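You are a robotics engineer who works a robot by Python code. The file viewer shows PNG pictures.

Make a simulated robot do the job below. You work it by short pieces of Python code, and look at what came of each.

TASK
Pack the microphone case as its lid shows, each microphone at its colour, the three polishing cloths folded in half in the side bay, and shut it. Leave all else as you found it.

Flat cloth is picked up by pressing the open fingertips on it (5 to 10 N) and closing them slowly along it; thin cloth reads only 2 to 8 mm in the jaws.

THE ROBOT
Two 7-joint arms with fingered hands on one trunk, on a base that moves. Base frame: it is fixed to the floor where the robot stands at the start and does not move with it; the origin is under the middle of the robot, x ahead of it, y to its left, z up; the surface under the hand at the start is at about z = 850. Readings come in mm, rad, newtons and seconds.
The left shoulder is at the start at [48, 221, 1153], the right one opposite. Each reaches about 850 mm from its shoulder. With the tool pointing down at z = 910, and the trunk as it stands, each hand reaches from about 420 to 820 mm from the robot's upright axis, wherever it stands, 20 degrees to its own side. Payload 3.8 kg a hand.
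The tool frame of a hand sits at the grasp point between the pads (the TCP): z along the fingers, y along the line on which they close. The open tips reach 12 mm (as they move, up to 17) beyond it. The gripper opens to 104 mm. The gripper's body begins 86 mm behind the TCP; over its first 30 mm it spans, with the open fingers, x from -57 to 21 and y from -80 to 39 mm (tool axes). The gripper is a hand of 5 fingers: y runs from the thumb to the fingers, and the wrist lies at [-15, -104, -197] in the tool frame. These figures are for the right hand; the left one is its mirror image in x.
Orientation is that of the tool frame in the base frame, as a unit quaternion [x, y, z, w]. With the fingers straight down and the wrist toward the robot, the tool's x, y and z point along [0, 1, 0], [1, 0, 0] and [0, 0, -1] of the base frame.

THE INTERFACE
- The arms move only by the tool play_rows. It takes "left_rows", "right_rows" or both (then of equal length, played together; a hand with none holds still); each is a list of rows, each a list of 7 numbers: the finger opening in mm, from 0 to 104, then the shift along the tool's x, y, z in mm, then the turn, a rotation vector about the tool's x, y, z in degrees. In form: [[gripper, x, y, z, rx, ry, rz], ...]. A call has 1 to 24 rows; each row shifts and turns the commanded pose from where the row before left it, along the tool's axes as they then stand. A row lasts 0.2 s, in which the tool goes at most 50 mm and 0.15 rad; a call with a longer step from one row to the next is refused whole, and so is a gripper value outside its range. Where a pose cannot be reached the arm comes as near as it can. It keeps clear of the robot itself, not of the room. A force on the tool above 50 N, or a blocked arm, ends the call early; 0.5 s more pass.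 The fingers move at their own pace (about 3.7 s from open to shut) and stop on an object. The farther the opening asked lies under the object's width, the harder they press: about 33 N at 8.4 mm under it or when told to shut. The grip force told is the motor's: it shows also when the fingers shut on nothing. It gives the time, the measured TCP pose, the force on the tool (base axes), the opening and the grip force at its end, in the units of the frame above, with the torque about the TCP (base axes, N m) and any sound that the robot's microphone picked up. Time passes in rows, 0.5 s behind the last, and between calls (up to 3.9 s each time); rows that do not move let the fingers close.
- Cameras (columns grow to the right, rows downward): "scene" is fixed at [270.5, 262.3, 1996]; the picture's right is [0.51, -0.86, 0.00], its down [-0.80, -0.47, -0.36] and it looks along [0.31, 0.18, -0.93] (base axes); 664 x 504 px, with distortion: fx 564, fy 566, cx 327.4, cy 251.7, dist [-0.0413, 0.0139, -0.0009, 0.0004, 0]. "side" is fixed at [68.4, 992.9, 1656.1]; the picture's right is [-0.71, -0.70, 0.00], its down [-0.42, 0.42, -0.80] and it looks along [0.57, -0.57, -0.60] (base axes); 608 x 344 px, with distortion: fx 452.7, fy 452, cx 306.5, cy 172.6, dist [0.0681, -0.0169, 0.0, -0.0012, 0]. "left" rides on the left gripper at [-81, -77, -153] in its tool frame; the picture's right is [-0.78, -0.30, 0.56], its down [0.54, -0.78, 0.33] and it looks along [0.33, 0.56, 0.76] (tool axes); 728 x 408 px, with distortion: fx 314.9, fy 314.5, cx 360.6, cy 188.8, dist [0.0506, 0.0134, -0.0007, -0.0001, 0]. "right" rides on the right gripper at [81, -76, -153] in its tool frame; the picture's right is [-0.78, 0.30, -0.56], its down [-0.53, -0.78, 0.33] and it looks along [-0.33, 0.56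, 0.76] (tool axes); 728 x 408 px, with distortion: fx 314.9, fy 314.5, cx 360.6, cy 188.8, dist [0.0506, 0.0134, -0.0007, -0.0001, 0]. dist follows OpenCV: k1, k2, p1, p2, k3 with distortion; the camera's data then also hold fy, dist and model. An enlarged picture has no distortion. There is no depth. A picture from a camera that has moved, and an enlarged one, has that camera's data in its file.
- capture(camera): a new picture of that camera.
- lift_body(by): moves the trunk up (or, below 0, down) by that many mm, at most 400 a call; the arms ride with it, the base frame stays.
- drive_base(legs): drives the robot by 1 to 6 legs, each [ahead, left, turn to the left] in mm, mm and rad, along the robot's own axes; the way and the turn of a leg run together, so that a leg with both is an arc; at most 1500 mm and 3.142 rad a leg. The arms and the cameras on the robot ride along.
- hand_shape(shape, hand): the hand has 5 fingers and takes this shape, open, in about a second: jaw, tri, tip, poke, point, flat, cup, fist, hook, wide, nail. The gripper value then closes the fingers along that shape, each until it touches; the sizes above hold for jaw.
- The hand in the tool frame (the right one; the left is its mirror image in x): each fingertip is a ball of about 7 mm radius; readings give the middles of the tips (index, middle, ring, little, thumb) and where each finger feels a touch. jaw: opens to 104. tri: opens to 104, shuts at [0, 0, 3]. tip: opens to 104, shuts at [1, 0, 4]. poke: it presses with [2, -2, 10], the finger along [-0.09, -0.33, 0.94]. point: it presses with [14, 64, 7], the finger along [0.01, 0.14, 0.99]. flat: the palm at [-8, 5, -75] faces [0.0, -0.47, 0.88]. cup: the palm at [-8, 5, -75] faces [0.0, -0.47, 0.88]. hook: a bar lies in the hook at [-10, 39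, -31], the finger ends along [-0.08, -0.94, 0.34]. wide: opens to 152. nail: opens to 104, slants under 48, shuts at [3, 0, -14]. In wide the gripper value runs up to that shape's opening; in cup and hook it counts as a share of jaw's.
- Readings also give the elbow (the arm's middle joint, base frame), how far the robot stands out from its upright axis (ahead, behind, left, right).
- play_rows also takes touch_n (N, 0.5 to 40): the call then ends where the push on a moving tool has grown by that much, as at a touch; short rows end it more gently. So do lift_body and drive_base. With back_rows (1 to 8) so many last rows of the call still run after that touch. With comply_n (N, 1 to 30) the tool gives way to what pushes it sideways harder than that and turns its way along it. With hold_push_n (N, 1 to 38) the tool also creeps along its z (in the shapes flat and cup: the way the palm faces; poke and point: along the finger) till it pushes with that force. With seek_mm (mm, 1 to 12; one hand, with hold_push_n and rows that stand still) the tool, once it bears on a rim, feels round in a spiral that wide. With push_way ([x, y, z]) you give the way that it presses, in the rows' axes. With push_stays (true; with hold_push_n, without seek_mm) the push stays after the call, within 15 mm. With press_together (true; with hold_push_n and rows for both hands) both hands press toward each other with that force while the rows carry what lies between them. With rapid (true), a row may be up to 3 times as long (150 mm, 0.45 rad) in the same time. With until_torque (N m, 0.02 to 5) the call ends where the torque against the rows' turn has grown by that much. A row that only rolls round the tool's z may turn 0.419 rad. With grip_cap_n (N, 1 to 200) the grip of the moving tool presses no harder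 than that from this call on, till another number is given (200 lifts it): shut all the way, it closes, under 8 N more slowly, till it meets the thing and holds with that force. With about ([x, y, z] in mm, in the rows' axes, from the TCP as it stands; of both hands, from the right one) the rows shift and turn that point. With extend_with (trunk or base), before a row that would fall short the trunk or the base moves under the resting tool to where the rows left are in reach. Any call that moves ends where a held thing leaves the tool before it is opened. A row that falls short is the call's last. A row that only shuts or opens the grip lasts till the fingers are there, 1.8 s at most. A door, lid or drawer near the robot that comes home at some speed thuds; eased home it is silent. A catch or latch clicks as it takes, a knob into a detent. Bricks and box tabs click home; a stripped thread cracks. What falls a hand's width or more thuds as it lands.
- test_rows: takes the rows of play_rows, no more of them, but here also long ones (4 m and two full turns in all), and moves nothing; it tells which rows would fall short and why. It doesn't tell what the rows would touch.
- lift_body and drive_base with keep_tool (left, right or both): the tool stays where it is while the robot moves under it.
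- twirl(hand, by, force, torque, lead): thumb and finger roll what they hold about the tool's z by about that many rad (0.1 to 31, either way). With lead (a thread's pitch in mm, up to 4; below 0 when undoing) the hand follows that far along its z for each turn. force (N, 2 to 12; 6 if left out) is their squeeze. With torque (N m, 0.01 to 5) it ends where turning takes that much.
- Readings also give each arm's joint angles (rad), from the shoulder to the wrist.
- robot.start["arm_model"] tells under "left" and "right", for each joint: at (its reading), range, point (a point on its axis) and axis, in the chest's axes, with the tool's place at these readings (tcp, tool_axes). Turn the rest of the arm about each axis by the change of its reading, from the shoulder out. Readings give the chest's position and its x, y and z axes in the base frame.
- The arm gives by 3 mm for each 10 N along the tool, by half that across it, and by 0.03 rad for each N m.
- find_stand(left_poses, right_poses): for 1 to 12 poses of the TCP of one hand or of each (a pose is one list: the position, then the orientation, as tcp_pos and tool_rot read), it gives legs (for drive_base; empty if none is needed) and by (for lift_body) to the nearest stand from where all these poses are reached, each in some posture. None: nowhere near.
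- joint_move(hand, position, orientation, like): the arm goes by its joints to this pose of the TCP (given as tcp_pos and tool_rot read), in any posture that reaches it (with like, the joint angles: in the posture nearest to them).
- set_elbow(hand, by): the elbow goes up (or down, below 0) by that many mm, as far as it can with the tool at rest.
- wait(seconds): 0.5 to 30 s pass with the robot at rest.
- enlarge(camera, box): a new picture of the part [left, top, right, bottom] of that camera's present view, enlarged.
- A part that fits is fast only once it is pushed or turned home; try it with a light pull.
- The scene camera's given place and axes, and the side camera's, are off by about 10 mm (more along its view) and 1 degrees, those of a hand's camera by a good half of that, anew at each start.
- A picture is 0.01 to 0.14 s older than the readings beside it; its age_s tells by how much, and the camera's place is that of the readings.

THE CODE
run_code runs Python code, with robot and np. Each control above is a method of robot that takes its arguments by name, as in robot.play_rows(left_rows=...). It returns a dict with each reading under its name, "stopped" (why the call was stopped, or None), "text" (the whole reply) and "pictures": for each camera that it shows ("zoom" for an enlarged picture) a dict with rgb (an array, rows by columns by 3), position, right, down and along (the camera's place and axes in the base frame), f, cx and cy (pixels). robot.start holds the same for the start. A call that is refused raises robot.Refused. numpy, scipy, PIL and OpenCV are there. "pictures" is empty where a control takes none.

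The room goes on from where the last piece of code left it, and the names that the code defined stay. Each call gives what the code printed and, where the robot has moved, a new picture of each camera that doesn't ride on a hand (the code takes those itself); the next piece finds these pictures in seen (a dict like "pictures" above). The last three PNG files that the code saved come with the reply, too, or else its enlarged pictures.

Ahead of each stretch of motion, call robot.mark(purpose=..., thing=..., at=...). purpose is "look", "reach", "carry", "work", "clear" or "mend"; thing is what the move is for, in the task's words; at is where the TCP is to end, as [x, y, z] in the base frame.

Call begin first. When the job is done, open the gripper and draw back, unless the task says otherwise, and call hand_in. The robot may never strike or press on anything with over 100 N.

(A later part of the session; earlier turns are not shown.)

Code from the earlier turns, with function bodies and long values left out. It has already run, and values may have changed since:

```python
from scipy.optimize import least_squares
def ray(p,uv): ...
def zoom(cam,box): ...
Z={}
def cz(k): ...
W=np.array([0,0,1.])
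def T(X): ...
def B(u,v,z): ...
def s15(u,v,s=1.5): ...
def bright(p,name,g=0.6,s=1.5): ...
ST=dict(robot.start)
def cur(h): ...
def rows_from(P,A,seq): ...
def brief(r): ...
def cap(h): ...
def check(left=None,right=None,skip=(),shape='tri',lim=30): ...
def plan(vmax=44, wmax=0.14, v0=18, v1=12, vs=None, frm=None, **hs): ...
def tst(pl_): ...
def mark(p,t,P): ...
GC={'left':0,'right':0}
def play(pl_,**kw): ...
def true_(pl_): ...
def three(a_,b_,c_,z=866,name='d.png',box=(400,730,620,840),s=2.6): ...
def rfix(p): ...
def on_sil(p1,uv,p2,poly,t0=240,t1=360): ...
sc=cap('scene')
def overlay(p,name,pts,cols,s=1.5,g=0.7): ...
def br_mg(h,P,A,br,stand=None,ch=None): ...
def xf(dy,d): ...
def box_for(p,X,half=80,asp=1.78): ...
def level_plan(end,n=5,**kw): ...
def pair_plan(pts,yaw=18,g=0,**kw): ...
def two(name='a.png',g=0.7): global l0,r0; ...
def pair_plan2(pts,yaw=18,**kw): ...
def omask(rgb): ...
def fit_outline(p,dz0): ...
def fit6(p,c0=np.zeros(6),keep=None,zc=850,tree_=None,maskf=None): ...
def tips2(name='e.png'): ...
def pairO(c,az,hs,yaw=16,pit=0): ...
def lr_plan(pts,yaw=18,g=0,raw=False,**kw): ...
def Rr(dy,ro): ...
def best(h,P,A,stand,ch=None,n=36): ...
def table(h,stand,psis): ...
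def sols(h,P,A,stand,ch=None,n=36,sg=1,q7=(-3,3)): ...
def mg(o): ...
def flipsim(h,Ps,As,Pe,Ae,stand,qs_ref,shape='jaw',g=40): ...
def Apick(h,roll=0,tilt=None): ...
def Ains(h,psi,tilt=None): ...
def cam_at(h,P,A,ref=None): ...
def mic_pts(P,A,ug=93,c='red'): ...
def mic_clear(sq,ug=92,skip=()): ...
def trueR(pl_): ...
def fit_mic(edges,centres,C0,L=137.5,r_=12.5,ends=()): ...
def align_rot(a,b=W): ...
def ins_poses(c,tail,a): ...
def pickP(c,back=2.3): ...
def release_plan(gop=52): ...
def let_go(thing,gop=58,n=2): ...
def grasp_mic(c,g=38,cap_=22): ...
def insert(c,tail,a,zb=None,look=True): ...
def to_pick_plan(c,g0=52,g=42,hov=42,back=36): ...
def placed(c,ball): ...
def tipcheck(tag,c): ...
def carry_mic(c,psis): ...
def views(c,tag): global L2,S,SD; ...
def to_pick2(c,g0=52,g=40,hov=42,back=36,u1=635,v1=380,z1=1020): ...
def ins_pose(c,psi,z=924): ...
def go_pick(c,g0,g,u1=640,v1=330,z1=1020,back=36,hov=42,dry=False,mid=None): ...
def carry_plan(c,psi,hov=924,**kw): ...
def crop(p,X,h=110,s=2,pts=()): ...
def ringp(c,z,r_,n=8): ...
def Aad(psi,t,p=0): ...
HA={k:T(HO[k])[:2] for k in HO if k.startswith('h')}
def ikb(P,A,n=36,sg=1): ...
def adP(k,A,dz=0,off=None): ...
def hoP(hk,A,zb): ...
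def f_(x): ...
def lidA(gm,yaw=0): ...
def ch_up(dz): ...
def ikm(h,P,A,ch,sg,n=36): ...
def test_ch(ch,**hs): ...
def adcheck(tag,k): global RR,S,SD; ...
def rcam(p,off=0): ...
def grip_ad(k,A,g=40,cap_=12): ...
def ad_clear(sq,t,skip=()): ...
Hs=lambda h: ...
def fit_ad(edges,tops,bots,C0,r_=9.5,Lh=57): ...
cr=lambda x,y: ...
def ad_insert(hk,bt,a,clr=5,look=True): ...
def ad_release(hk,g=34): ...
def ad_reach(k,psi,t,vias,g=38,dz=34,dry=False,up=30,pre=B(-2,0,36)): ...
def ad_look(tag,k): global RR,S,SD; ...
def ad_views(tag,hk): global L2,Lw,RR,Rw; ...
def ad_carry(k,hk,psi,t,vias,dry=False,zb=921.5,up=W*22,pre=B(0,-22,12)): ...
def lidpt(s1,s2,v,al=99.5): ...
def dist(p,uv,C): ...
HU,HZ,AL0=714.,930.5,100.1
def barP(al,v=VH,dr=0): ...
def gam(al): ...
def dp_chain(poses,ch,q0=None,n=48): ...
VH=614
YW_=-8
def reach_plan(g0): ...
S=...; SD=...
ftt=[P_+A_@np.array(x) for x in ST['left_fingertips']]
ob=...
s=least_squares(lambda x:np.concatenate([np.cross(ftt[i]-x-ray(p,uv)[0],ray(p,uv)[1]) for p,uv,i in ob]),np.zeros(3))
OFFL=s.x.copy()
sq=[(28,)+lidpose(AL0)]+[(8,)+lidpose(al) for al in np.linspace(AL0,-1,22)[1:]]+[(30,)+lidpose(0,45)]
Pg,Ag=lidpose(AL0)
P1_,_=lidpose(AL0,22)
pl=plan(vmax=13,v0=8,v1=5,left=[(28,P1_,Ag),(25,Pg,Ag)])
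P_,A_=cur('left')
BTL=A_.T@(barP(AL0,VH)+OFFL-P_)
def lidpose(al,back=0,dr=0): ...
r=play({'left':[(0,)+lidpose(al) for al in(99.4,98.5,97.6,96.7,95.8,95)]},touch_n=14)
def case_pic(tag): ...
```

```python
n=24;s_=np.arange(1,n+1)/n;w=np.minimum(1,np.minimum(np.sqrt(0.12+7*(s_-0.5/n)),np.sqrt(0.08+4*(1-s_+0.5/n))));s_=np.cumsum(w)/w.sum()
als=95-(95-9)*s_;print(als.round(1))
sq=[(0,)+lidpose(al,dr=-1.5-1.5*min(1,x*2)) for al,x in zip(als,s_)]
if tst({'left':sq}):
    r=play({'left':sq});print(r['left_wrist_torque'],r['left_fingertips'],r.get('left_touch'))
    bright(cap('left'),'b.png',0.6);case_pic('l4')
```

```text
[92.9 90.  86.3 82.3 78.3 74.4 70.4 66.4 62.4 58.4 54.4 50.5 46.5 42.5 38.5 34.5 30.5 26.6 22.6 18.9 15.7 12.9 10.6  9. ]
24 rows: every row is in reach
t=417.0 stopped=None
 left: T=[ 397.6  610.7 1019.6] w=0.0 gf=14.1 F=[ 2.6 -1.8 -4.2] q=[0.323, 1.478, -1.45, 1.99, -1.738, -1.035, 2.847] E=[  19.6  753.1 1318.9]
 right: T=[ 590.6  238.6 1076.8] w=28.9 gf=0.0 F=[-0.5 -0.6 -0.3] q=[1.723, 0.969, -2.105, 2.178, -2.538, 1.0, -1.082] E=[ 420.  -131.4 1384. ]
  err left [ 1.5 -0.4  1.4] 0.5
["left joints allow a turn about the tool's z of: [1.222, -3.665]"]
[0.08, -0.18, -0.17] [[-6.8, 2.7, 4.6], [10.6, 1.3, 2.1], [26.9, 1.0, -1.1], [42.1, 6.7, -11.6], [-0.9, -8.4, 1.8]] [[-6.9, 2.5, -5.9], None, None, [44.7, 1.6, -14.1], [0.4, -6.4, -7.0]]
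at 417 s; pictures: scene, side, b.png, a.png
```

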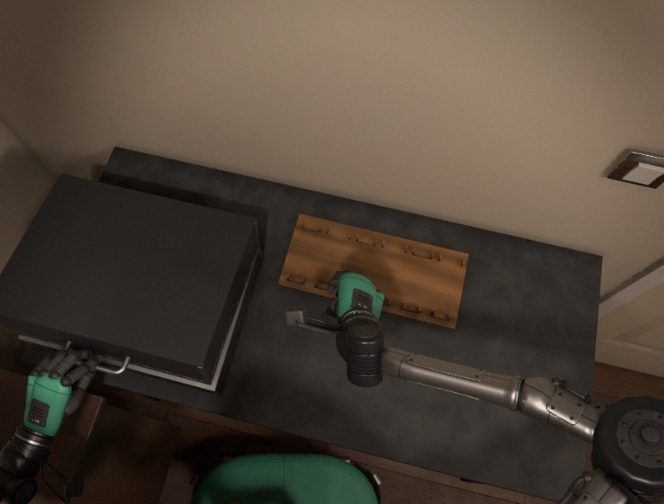

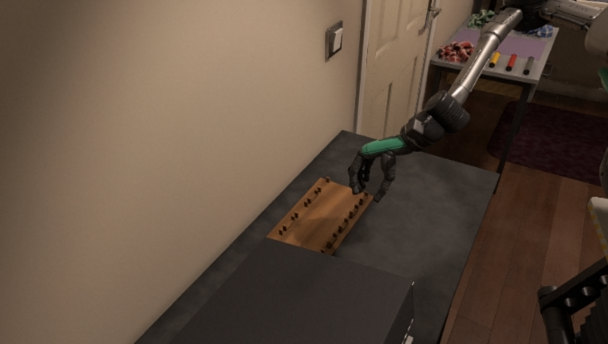

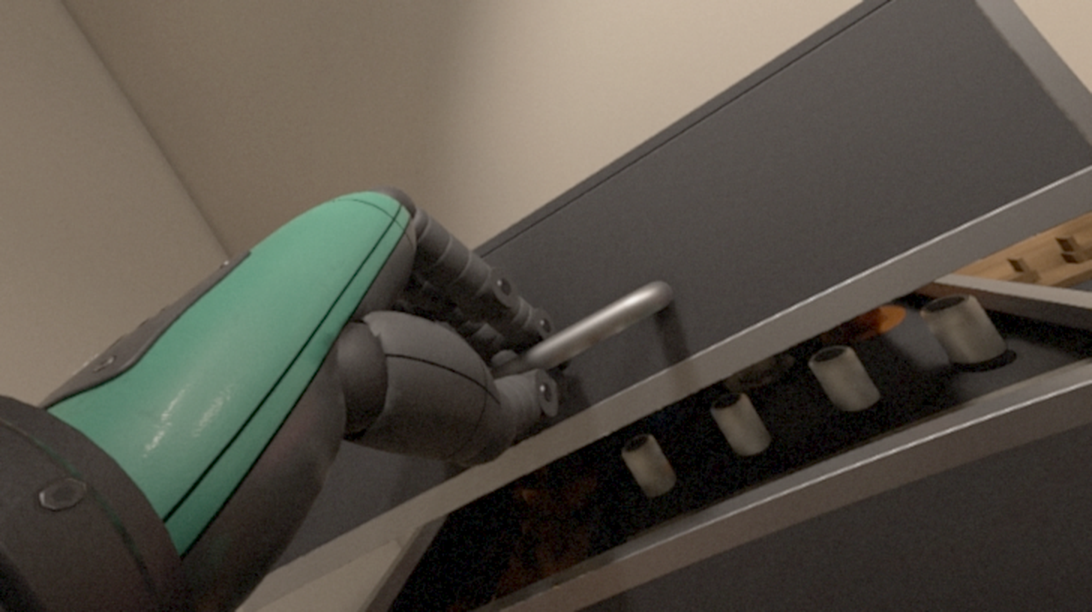

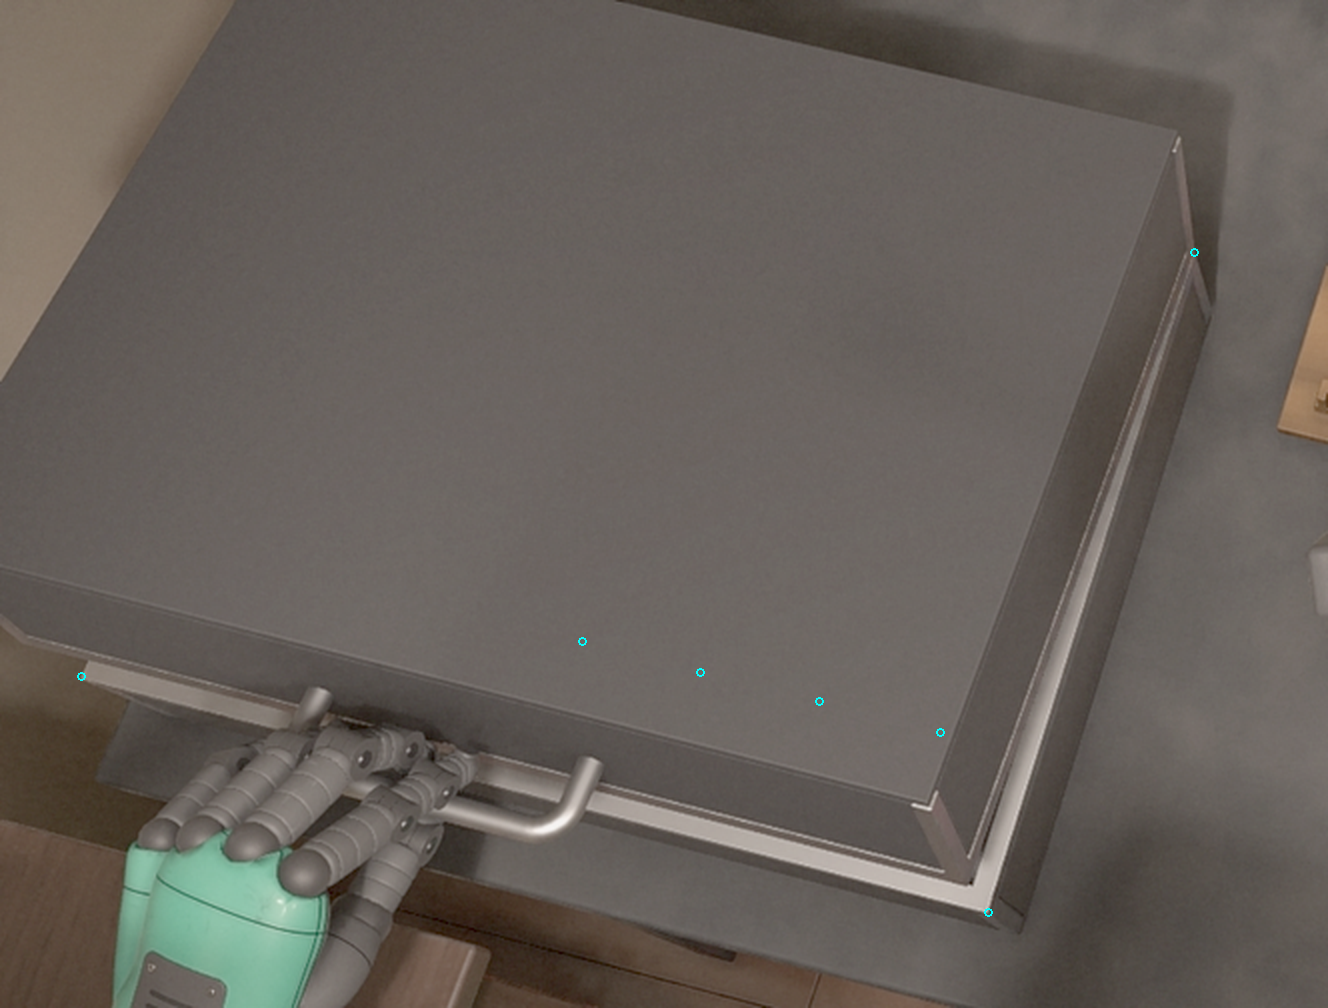

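```python
als=[8.2,7.3,6.4,5.5,4.6,3.7,2.9,2.2,1.6,1.1,0.6,0.2,-0.2,-0.6,-1.0,-1.4,-1.8,-2.2]
sq=[(0,)+lidpose(al,dr=-3+min(1.5,0.4*(i+1))) for i,al in enumerate(als)]
if tst({'left':sq}):
    r=play({'left':sq},touch_n=13);print(r['left_wrist_torque'],r['left_fingertips'],r.get('left_touch'))
    print([l for l in r['text'].split('\n') if any(w in l.lower() for w in('sound','heard','click','thud','stop'))])
    bright(cap('left'),'b.png',0.6);case_pic('l5')
```

```text
18 rows: every row is in reach
t=421.0 stopped=stopped in row 17 (left hand): the force on the tool changed by as much as was asked; the commanded pose now lies on the row's line, as far along as the tool got
 left: T=[387.9 610.3 968.4] w=0.0 gf=14.0 F=[ 3.  -2.  -0.4] q=[0.269, 1.302, -1.478, 1.761, -1.836, -1.176, 2.878] E=[  32.9  741.1 1270.1]
 right: T=[ 590.5  239.4 1076.8] w=28.9 gf=0.0 F=[-0.4 -0.7 -0.7] q=[1.723, 0.969, -2.105, 2.178, -2.536, 1.0, -1.082] E=[ 420.  -131.4 1384. ]
  err left [ 4.7 -0.8 13.1] 0.9
["left joints allow a turn about the tool's z of: [1.396, -0.524]", "stopped in row 17 (left hand): the force on the tool changed by as much as was asked; the commanded pose now lies on the row's line, as far along as the tool got"]
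[0.24, -0.14, -0.28] [[-5.1, 3.0, 2.8], [10.7, -0.2, 2.0], [26.9, 1.0, -1.1], [43.3, 4.9, -11.8], [0.3, -5.5, 1.9]] [[-6.1, 3.6, -11.8], None, None, [45.3, 2.8, -15.1], [-2.0, -3.4, -5.3]]
["stopped in row 17 (left hand): the force on the tool changed by as much as was asked; the commanded pose now lies on the row's line, as far along as the tool got"]
at 421 s; pictures: scene, side, b.png, a.png
```

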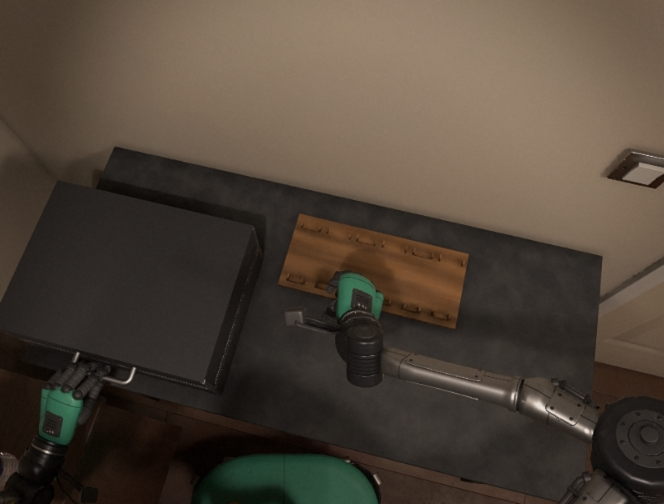

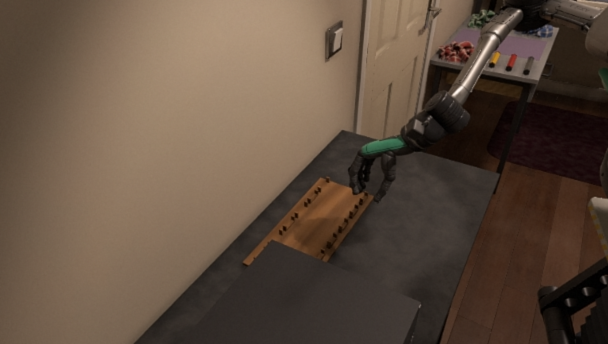

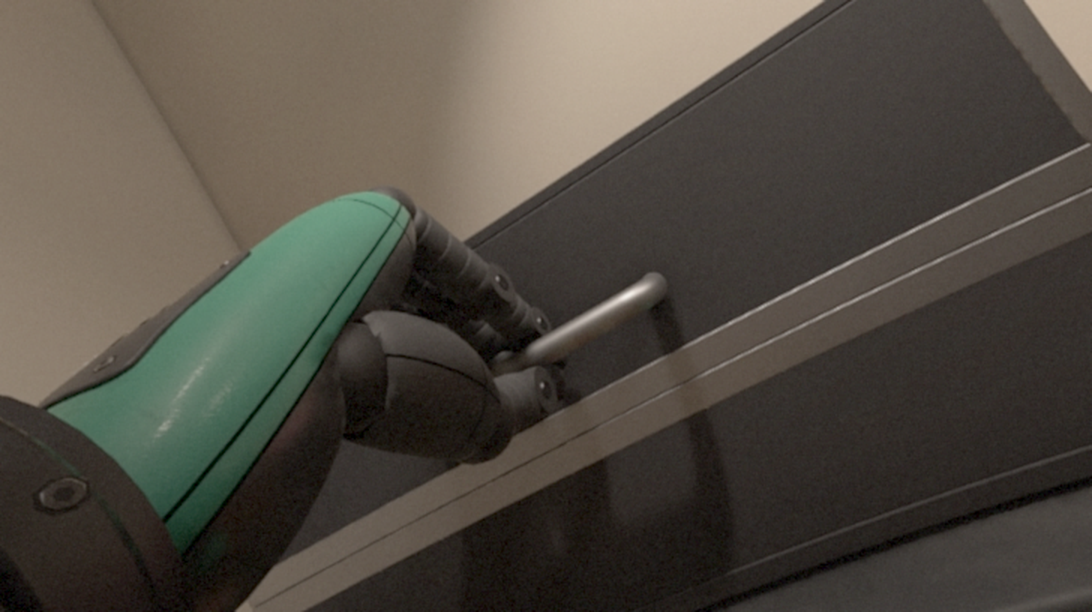

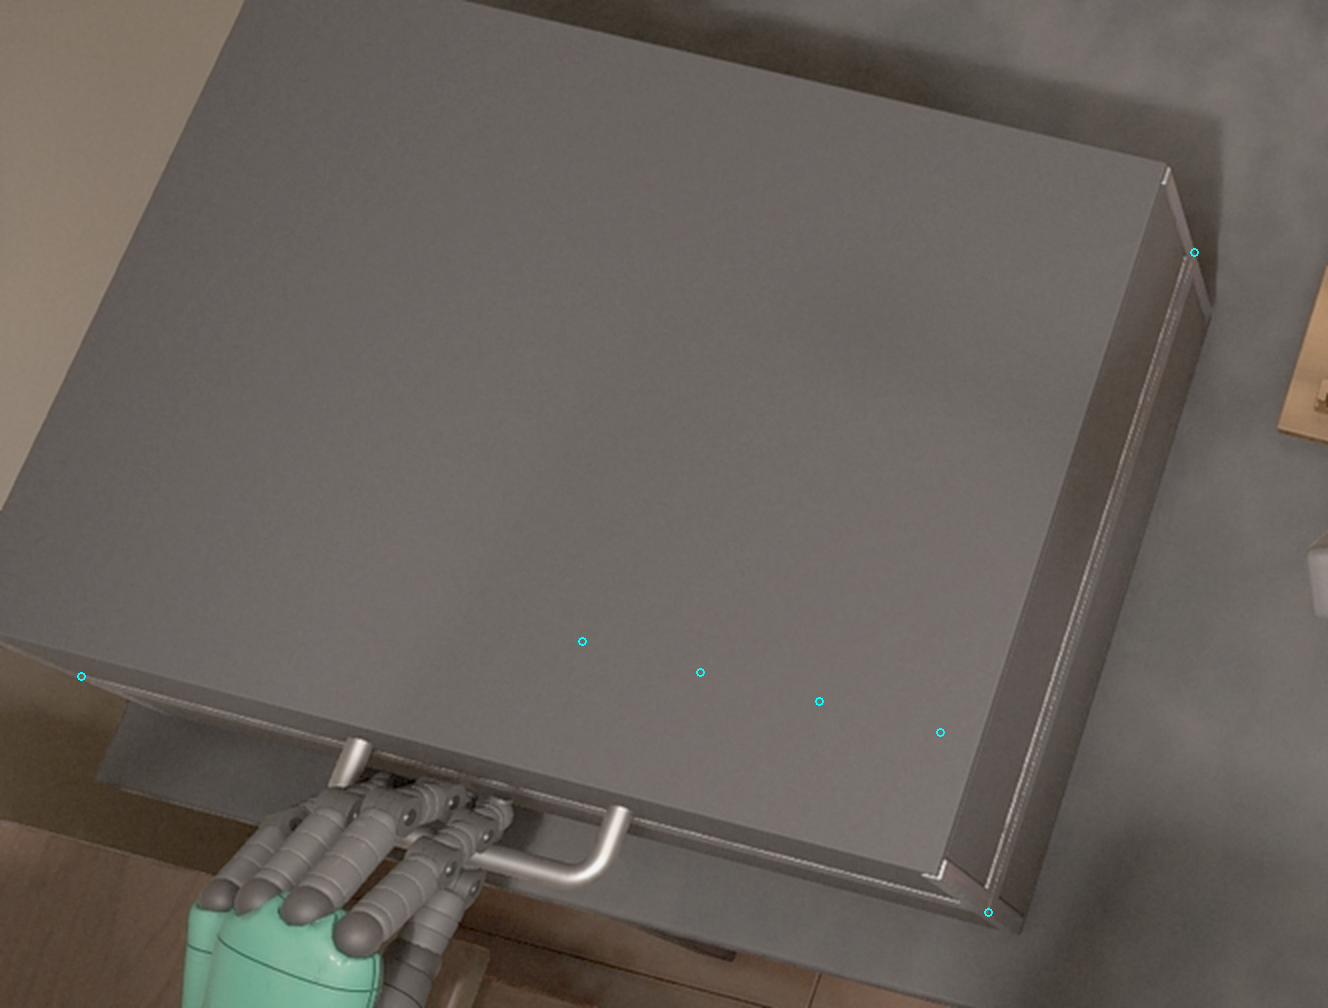

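```python
bright(zoom('left',[400,80,728,300]),'a.png',0.5);bright(zoom('left',[60,280,420,408]),'b.png',0.5)
rr=cap('right');bright(rr,'c.png',0.55)
print(ST['text'])
```

```text
time_s: 421.0
left_tcp_pos: [207.1, 692.9, 968.4]
left_tool_rot: [0.559, 0.672, 0.351, 0.337]
left_wrist_force: [3.4, -1.1, -0.4]
left_wrist_torque: [0.24, -0.14, -0.28]
left_width: 0.0
left_grasp_force: 14.0
left_shape: jaw
left_fingertips: [[-5.1, 3.0, 2.8], [10.7, -0.2, 2.0], [26.9, 1.0, -1.1], [43.3, 4.9, -11.8], [0.3, -5.5, 1.9]]
left_touch: [[-6.1, 3.6, -11.8], -, -, [45.3, 2.8, -15.1], [-2.0, -3.4, -5.3]]
left_joint angles: [0.269, 1.302, -1.478, 1.761, -1.836, -1.176, 2.878]
left_elbow: [-170.1, 722.1, 1270.1]
right_tcp_pos: [503.0, 391.1, 1076.8]
right_tool_rot: [0.626, 0.76, 0.112, -0.133]
right_wrist_force: [-0.2, -0.8, -0.7]
right_wrist_torque: [0.13, -0.06, 0.02]
right_width: 28.9
right_grasp_force: 0.0
right_shape: jaw
right_fingertips: [[6.2, 23.1, 3.6], [-11.2, 22.0, 4.1], [-28.3, 23.4, -0.2], [-42.9, 25.1, -11.1], [0.2, -23.9, 3.2]]
right_joint angles: [1.723, 0.969, -2.105, 2.178, -2.536, 1.0, -1.082]
right_elbow: [439.9, -12.1, 1384.0]
left joints allow a turn about the tool's z of: [1.396, -0.524]
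trunk travel left (down, up): [-441.0, 15.0]
robot x, y, heading: [47.2, 275.2, 0.528]
stands out: [500.0, 380.0, 560.0, 520.0]
chest position: [19.0, 259.4, 1371.1]
chest axes: [[0.8628, 0.5055, -0.0013], [-0.5055, 0.8628, 0.0002], [0.0012, 0.0005, 1.0]]
stopped in row 17 (left hand): the force on the tool changed by as much as was asked; the commanded pose now lies on the row's line, as far along as the tool got
at 421 s; pictures: a.png, b.png, c.png
```

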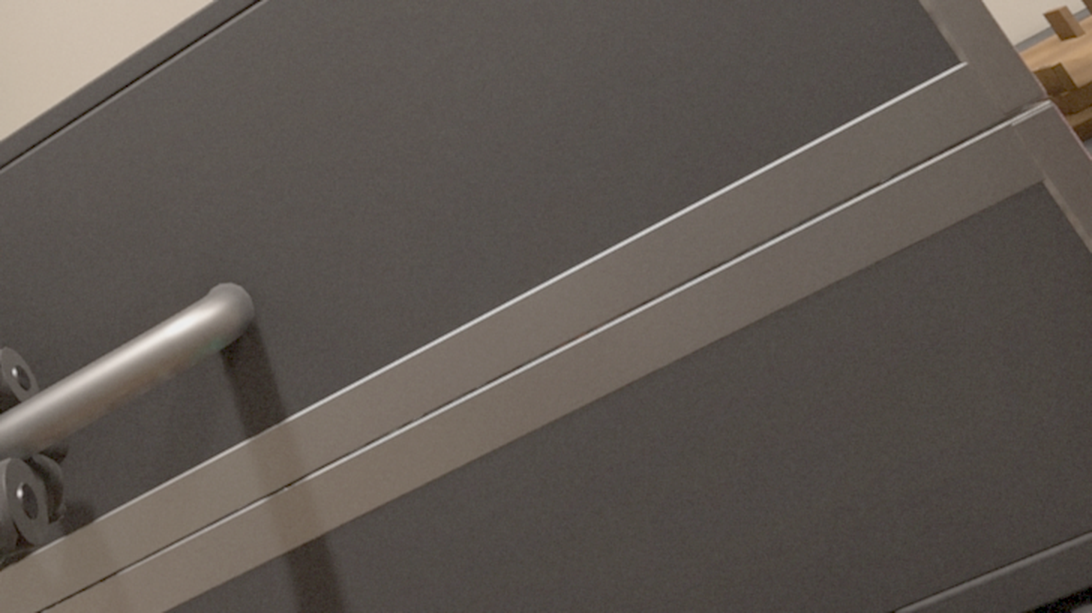

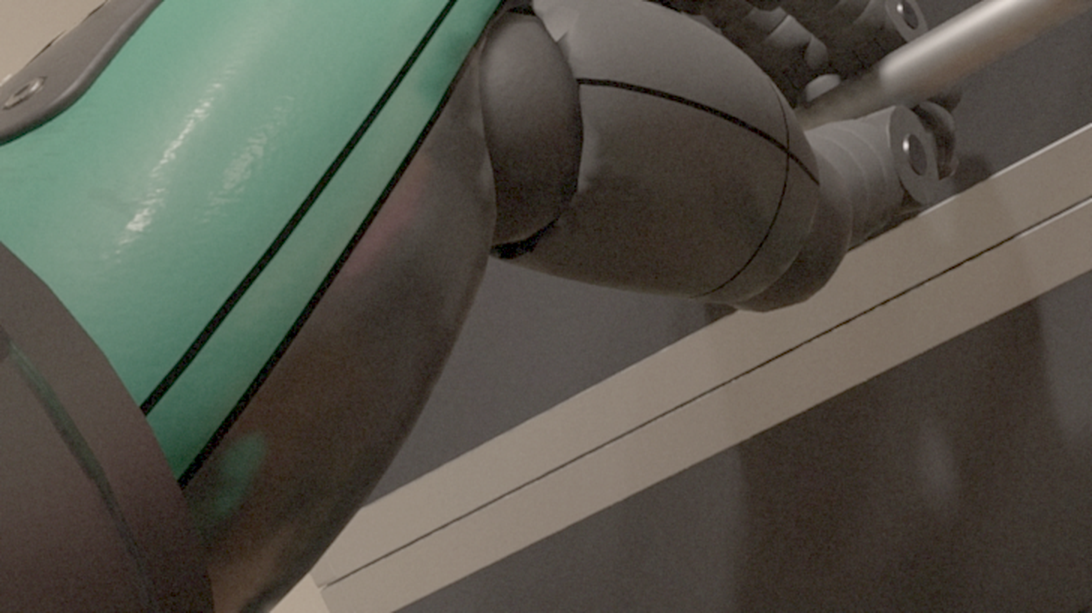

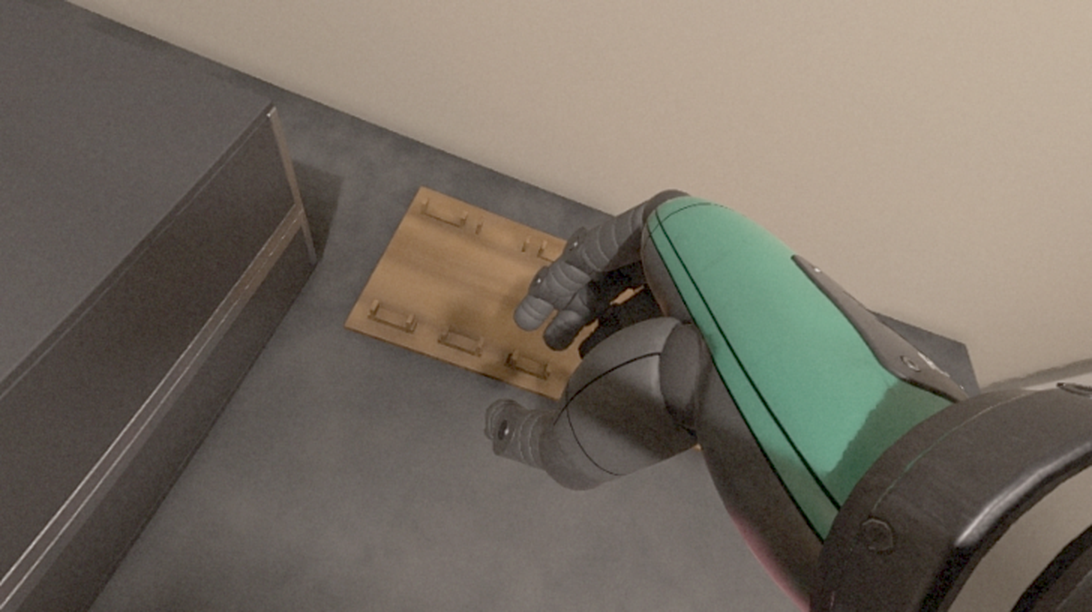

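```python
P_,A_=cur('left');zt,yt=A_[:,2],A_[:,1]
sq=[(21,P_,A_),(21,P_-zt*2-yt*0.5,A_),(24,P_-zt*9-yt*1,A_),(30,P_-zt*22-yt*1,A_),(38,P_-zt*42,A_),(44,P_-zt*62+W*5,A_),(48,P_-zt*76+W*10,A_),(50,P_-zt*82+W*13,A_)]
if tst({'left':sq}):
    mark('clear','case lid',sq[-1][1]);r=play({'left':sq});print(r.get('left_touch'))
    bright(cap('left'),'b.png',0.55);bright(zoom('left',[380,120,728,408]),'c.png',0.5)
    Z['sc_end']=zoom('scene',[0,140,620,504]);bright(Z['sc_end'],'a.png',0.6,2)
```

```text
8 rows: every row is in reach
t=424.5 stopped=None
 left: T=[ 317.6  623.5 1023.4] w=49.0 gf=0.1 F=[ 0.2  0.5 -1.2] q=[0.176, 1.566, -1.524, 1.988, -1.864, -1.316, 2.885] E=[   5.3  753.1 1341. ]
 right: T=[ 590.4  239.3 1076.9] w=28.9 gf=0.1 F=[-0.7 -0.5 -0.4] q=[1.723, 0.969, -2.105, 2.178, -2.538, 1.0, -1.082] E=[ 420.  -131.4 1384. ]
  err left [-1.6  1.8 -1.2] 0.7
["left joints allow a turn about the tool's z of: [3.316, -0.349]"]
None
at 424 s; pictures: scene, side, b.png, c.png, a.png
```

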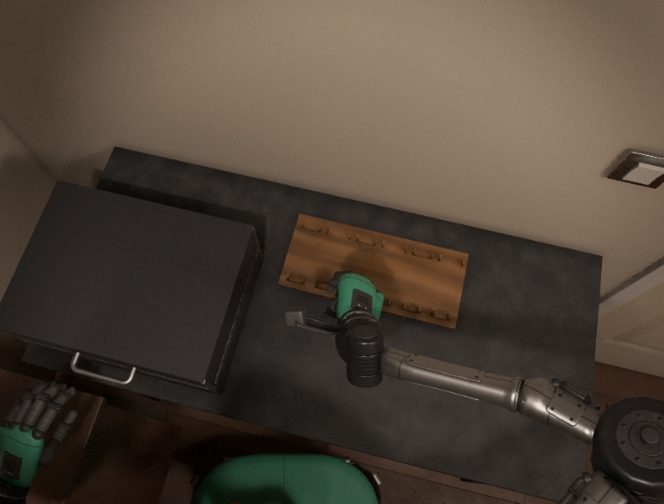

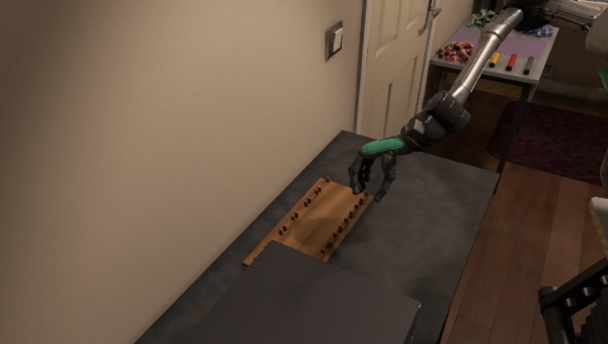

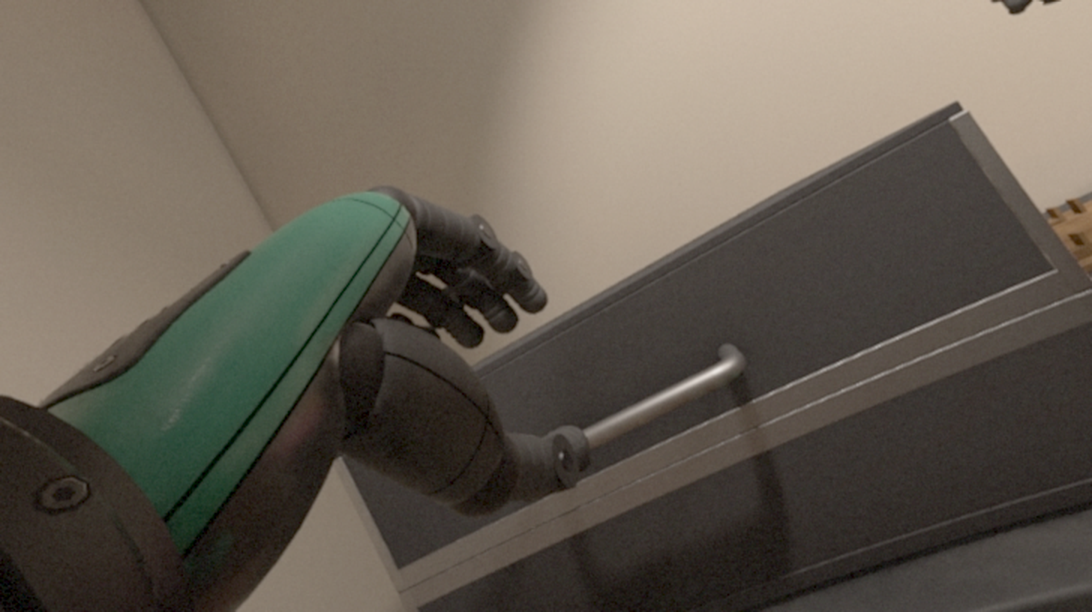

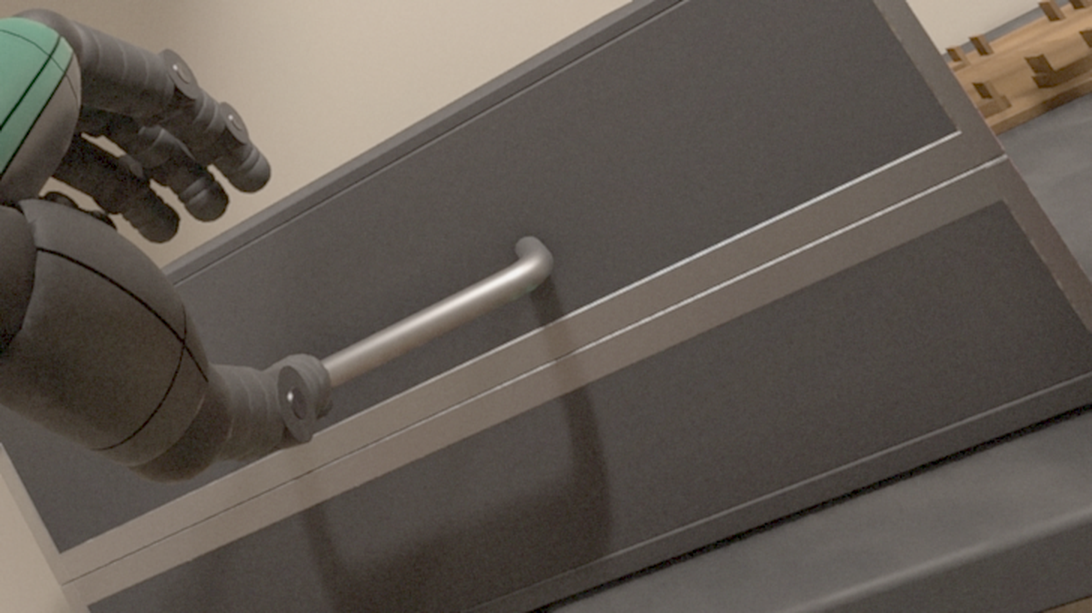

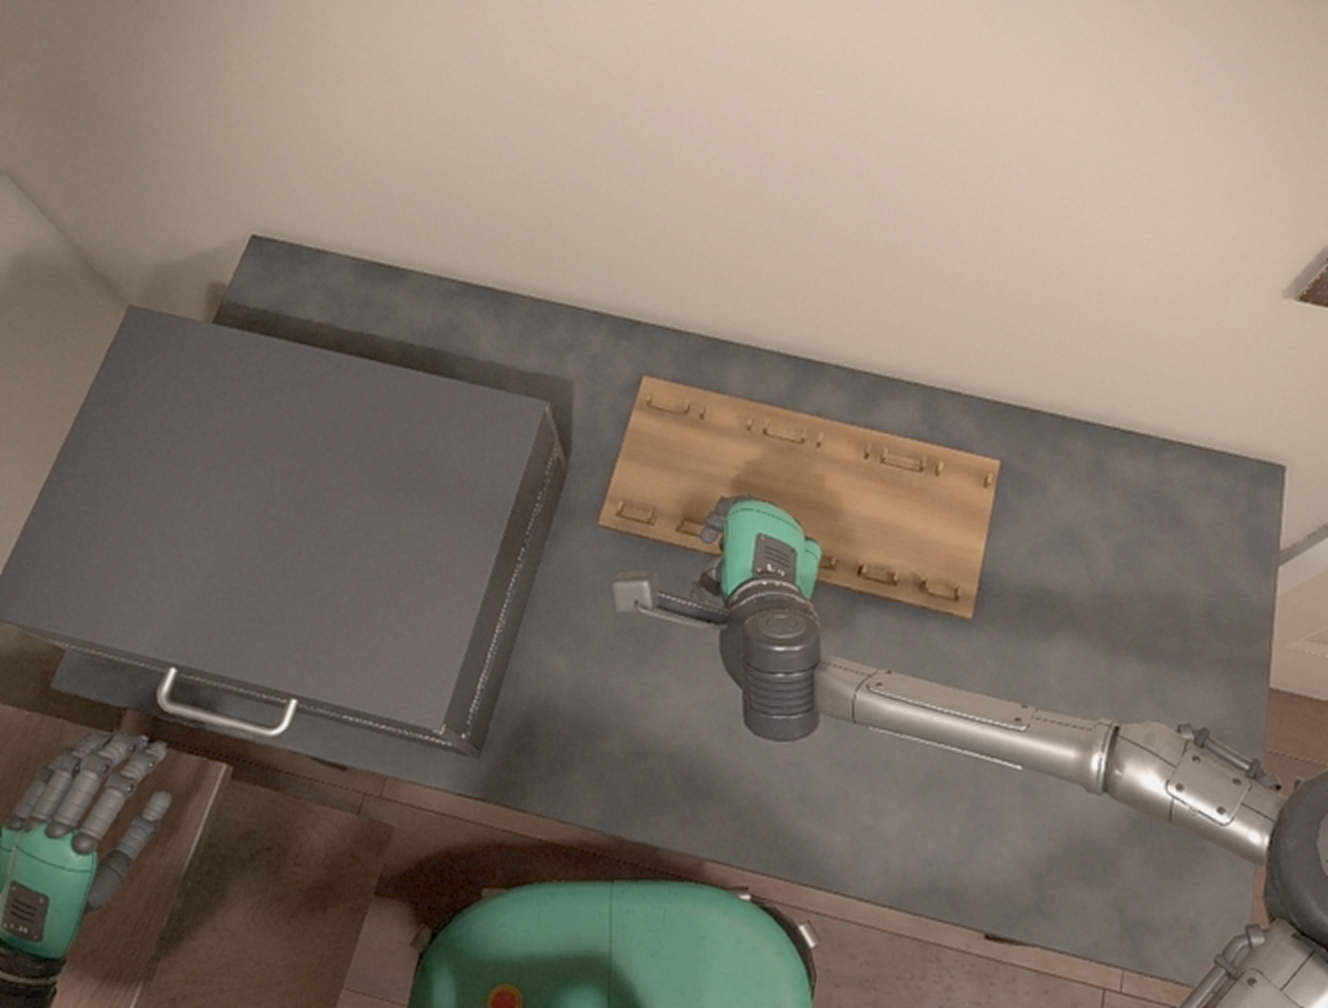

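Request:
hand_in()

```text
Handed in.
```

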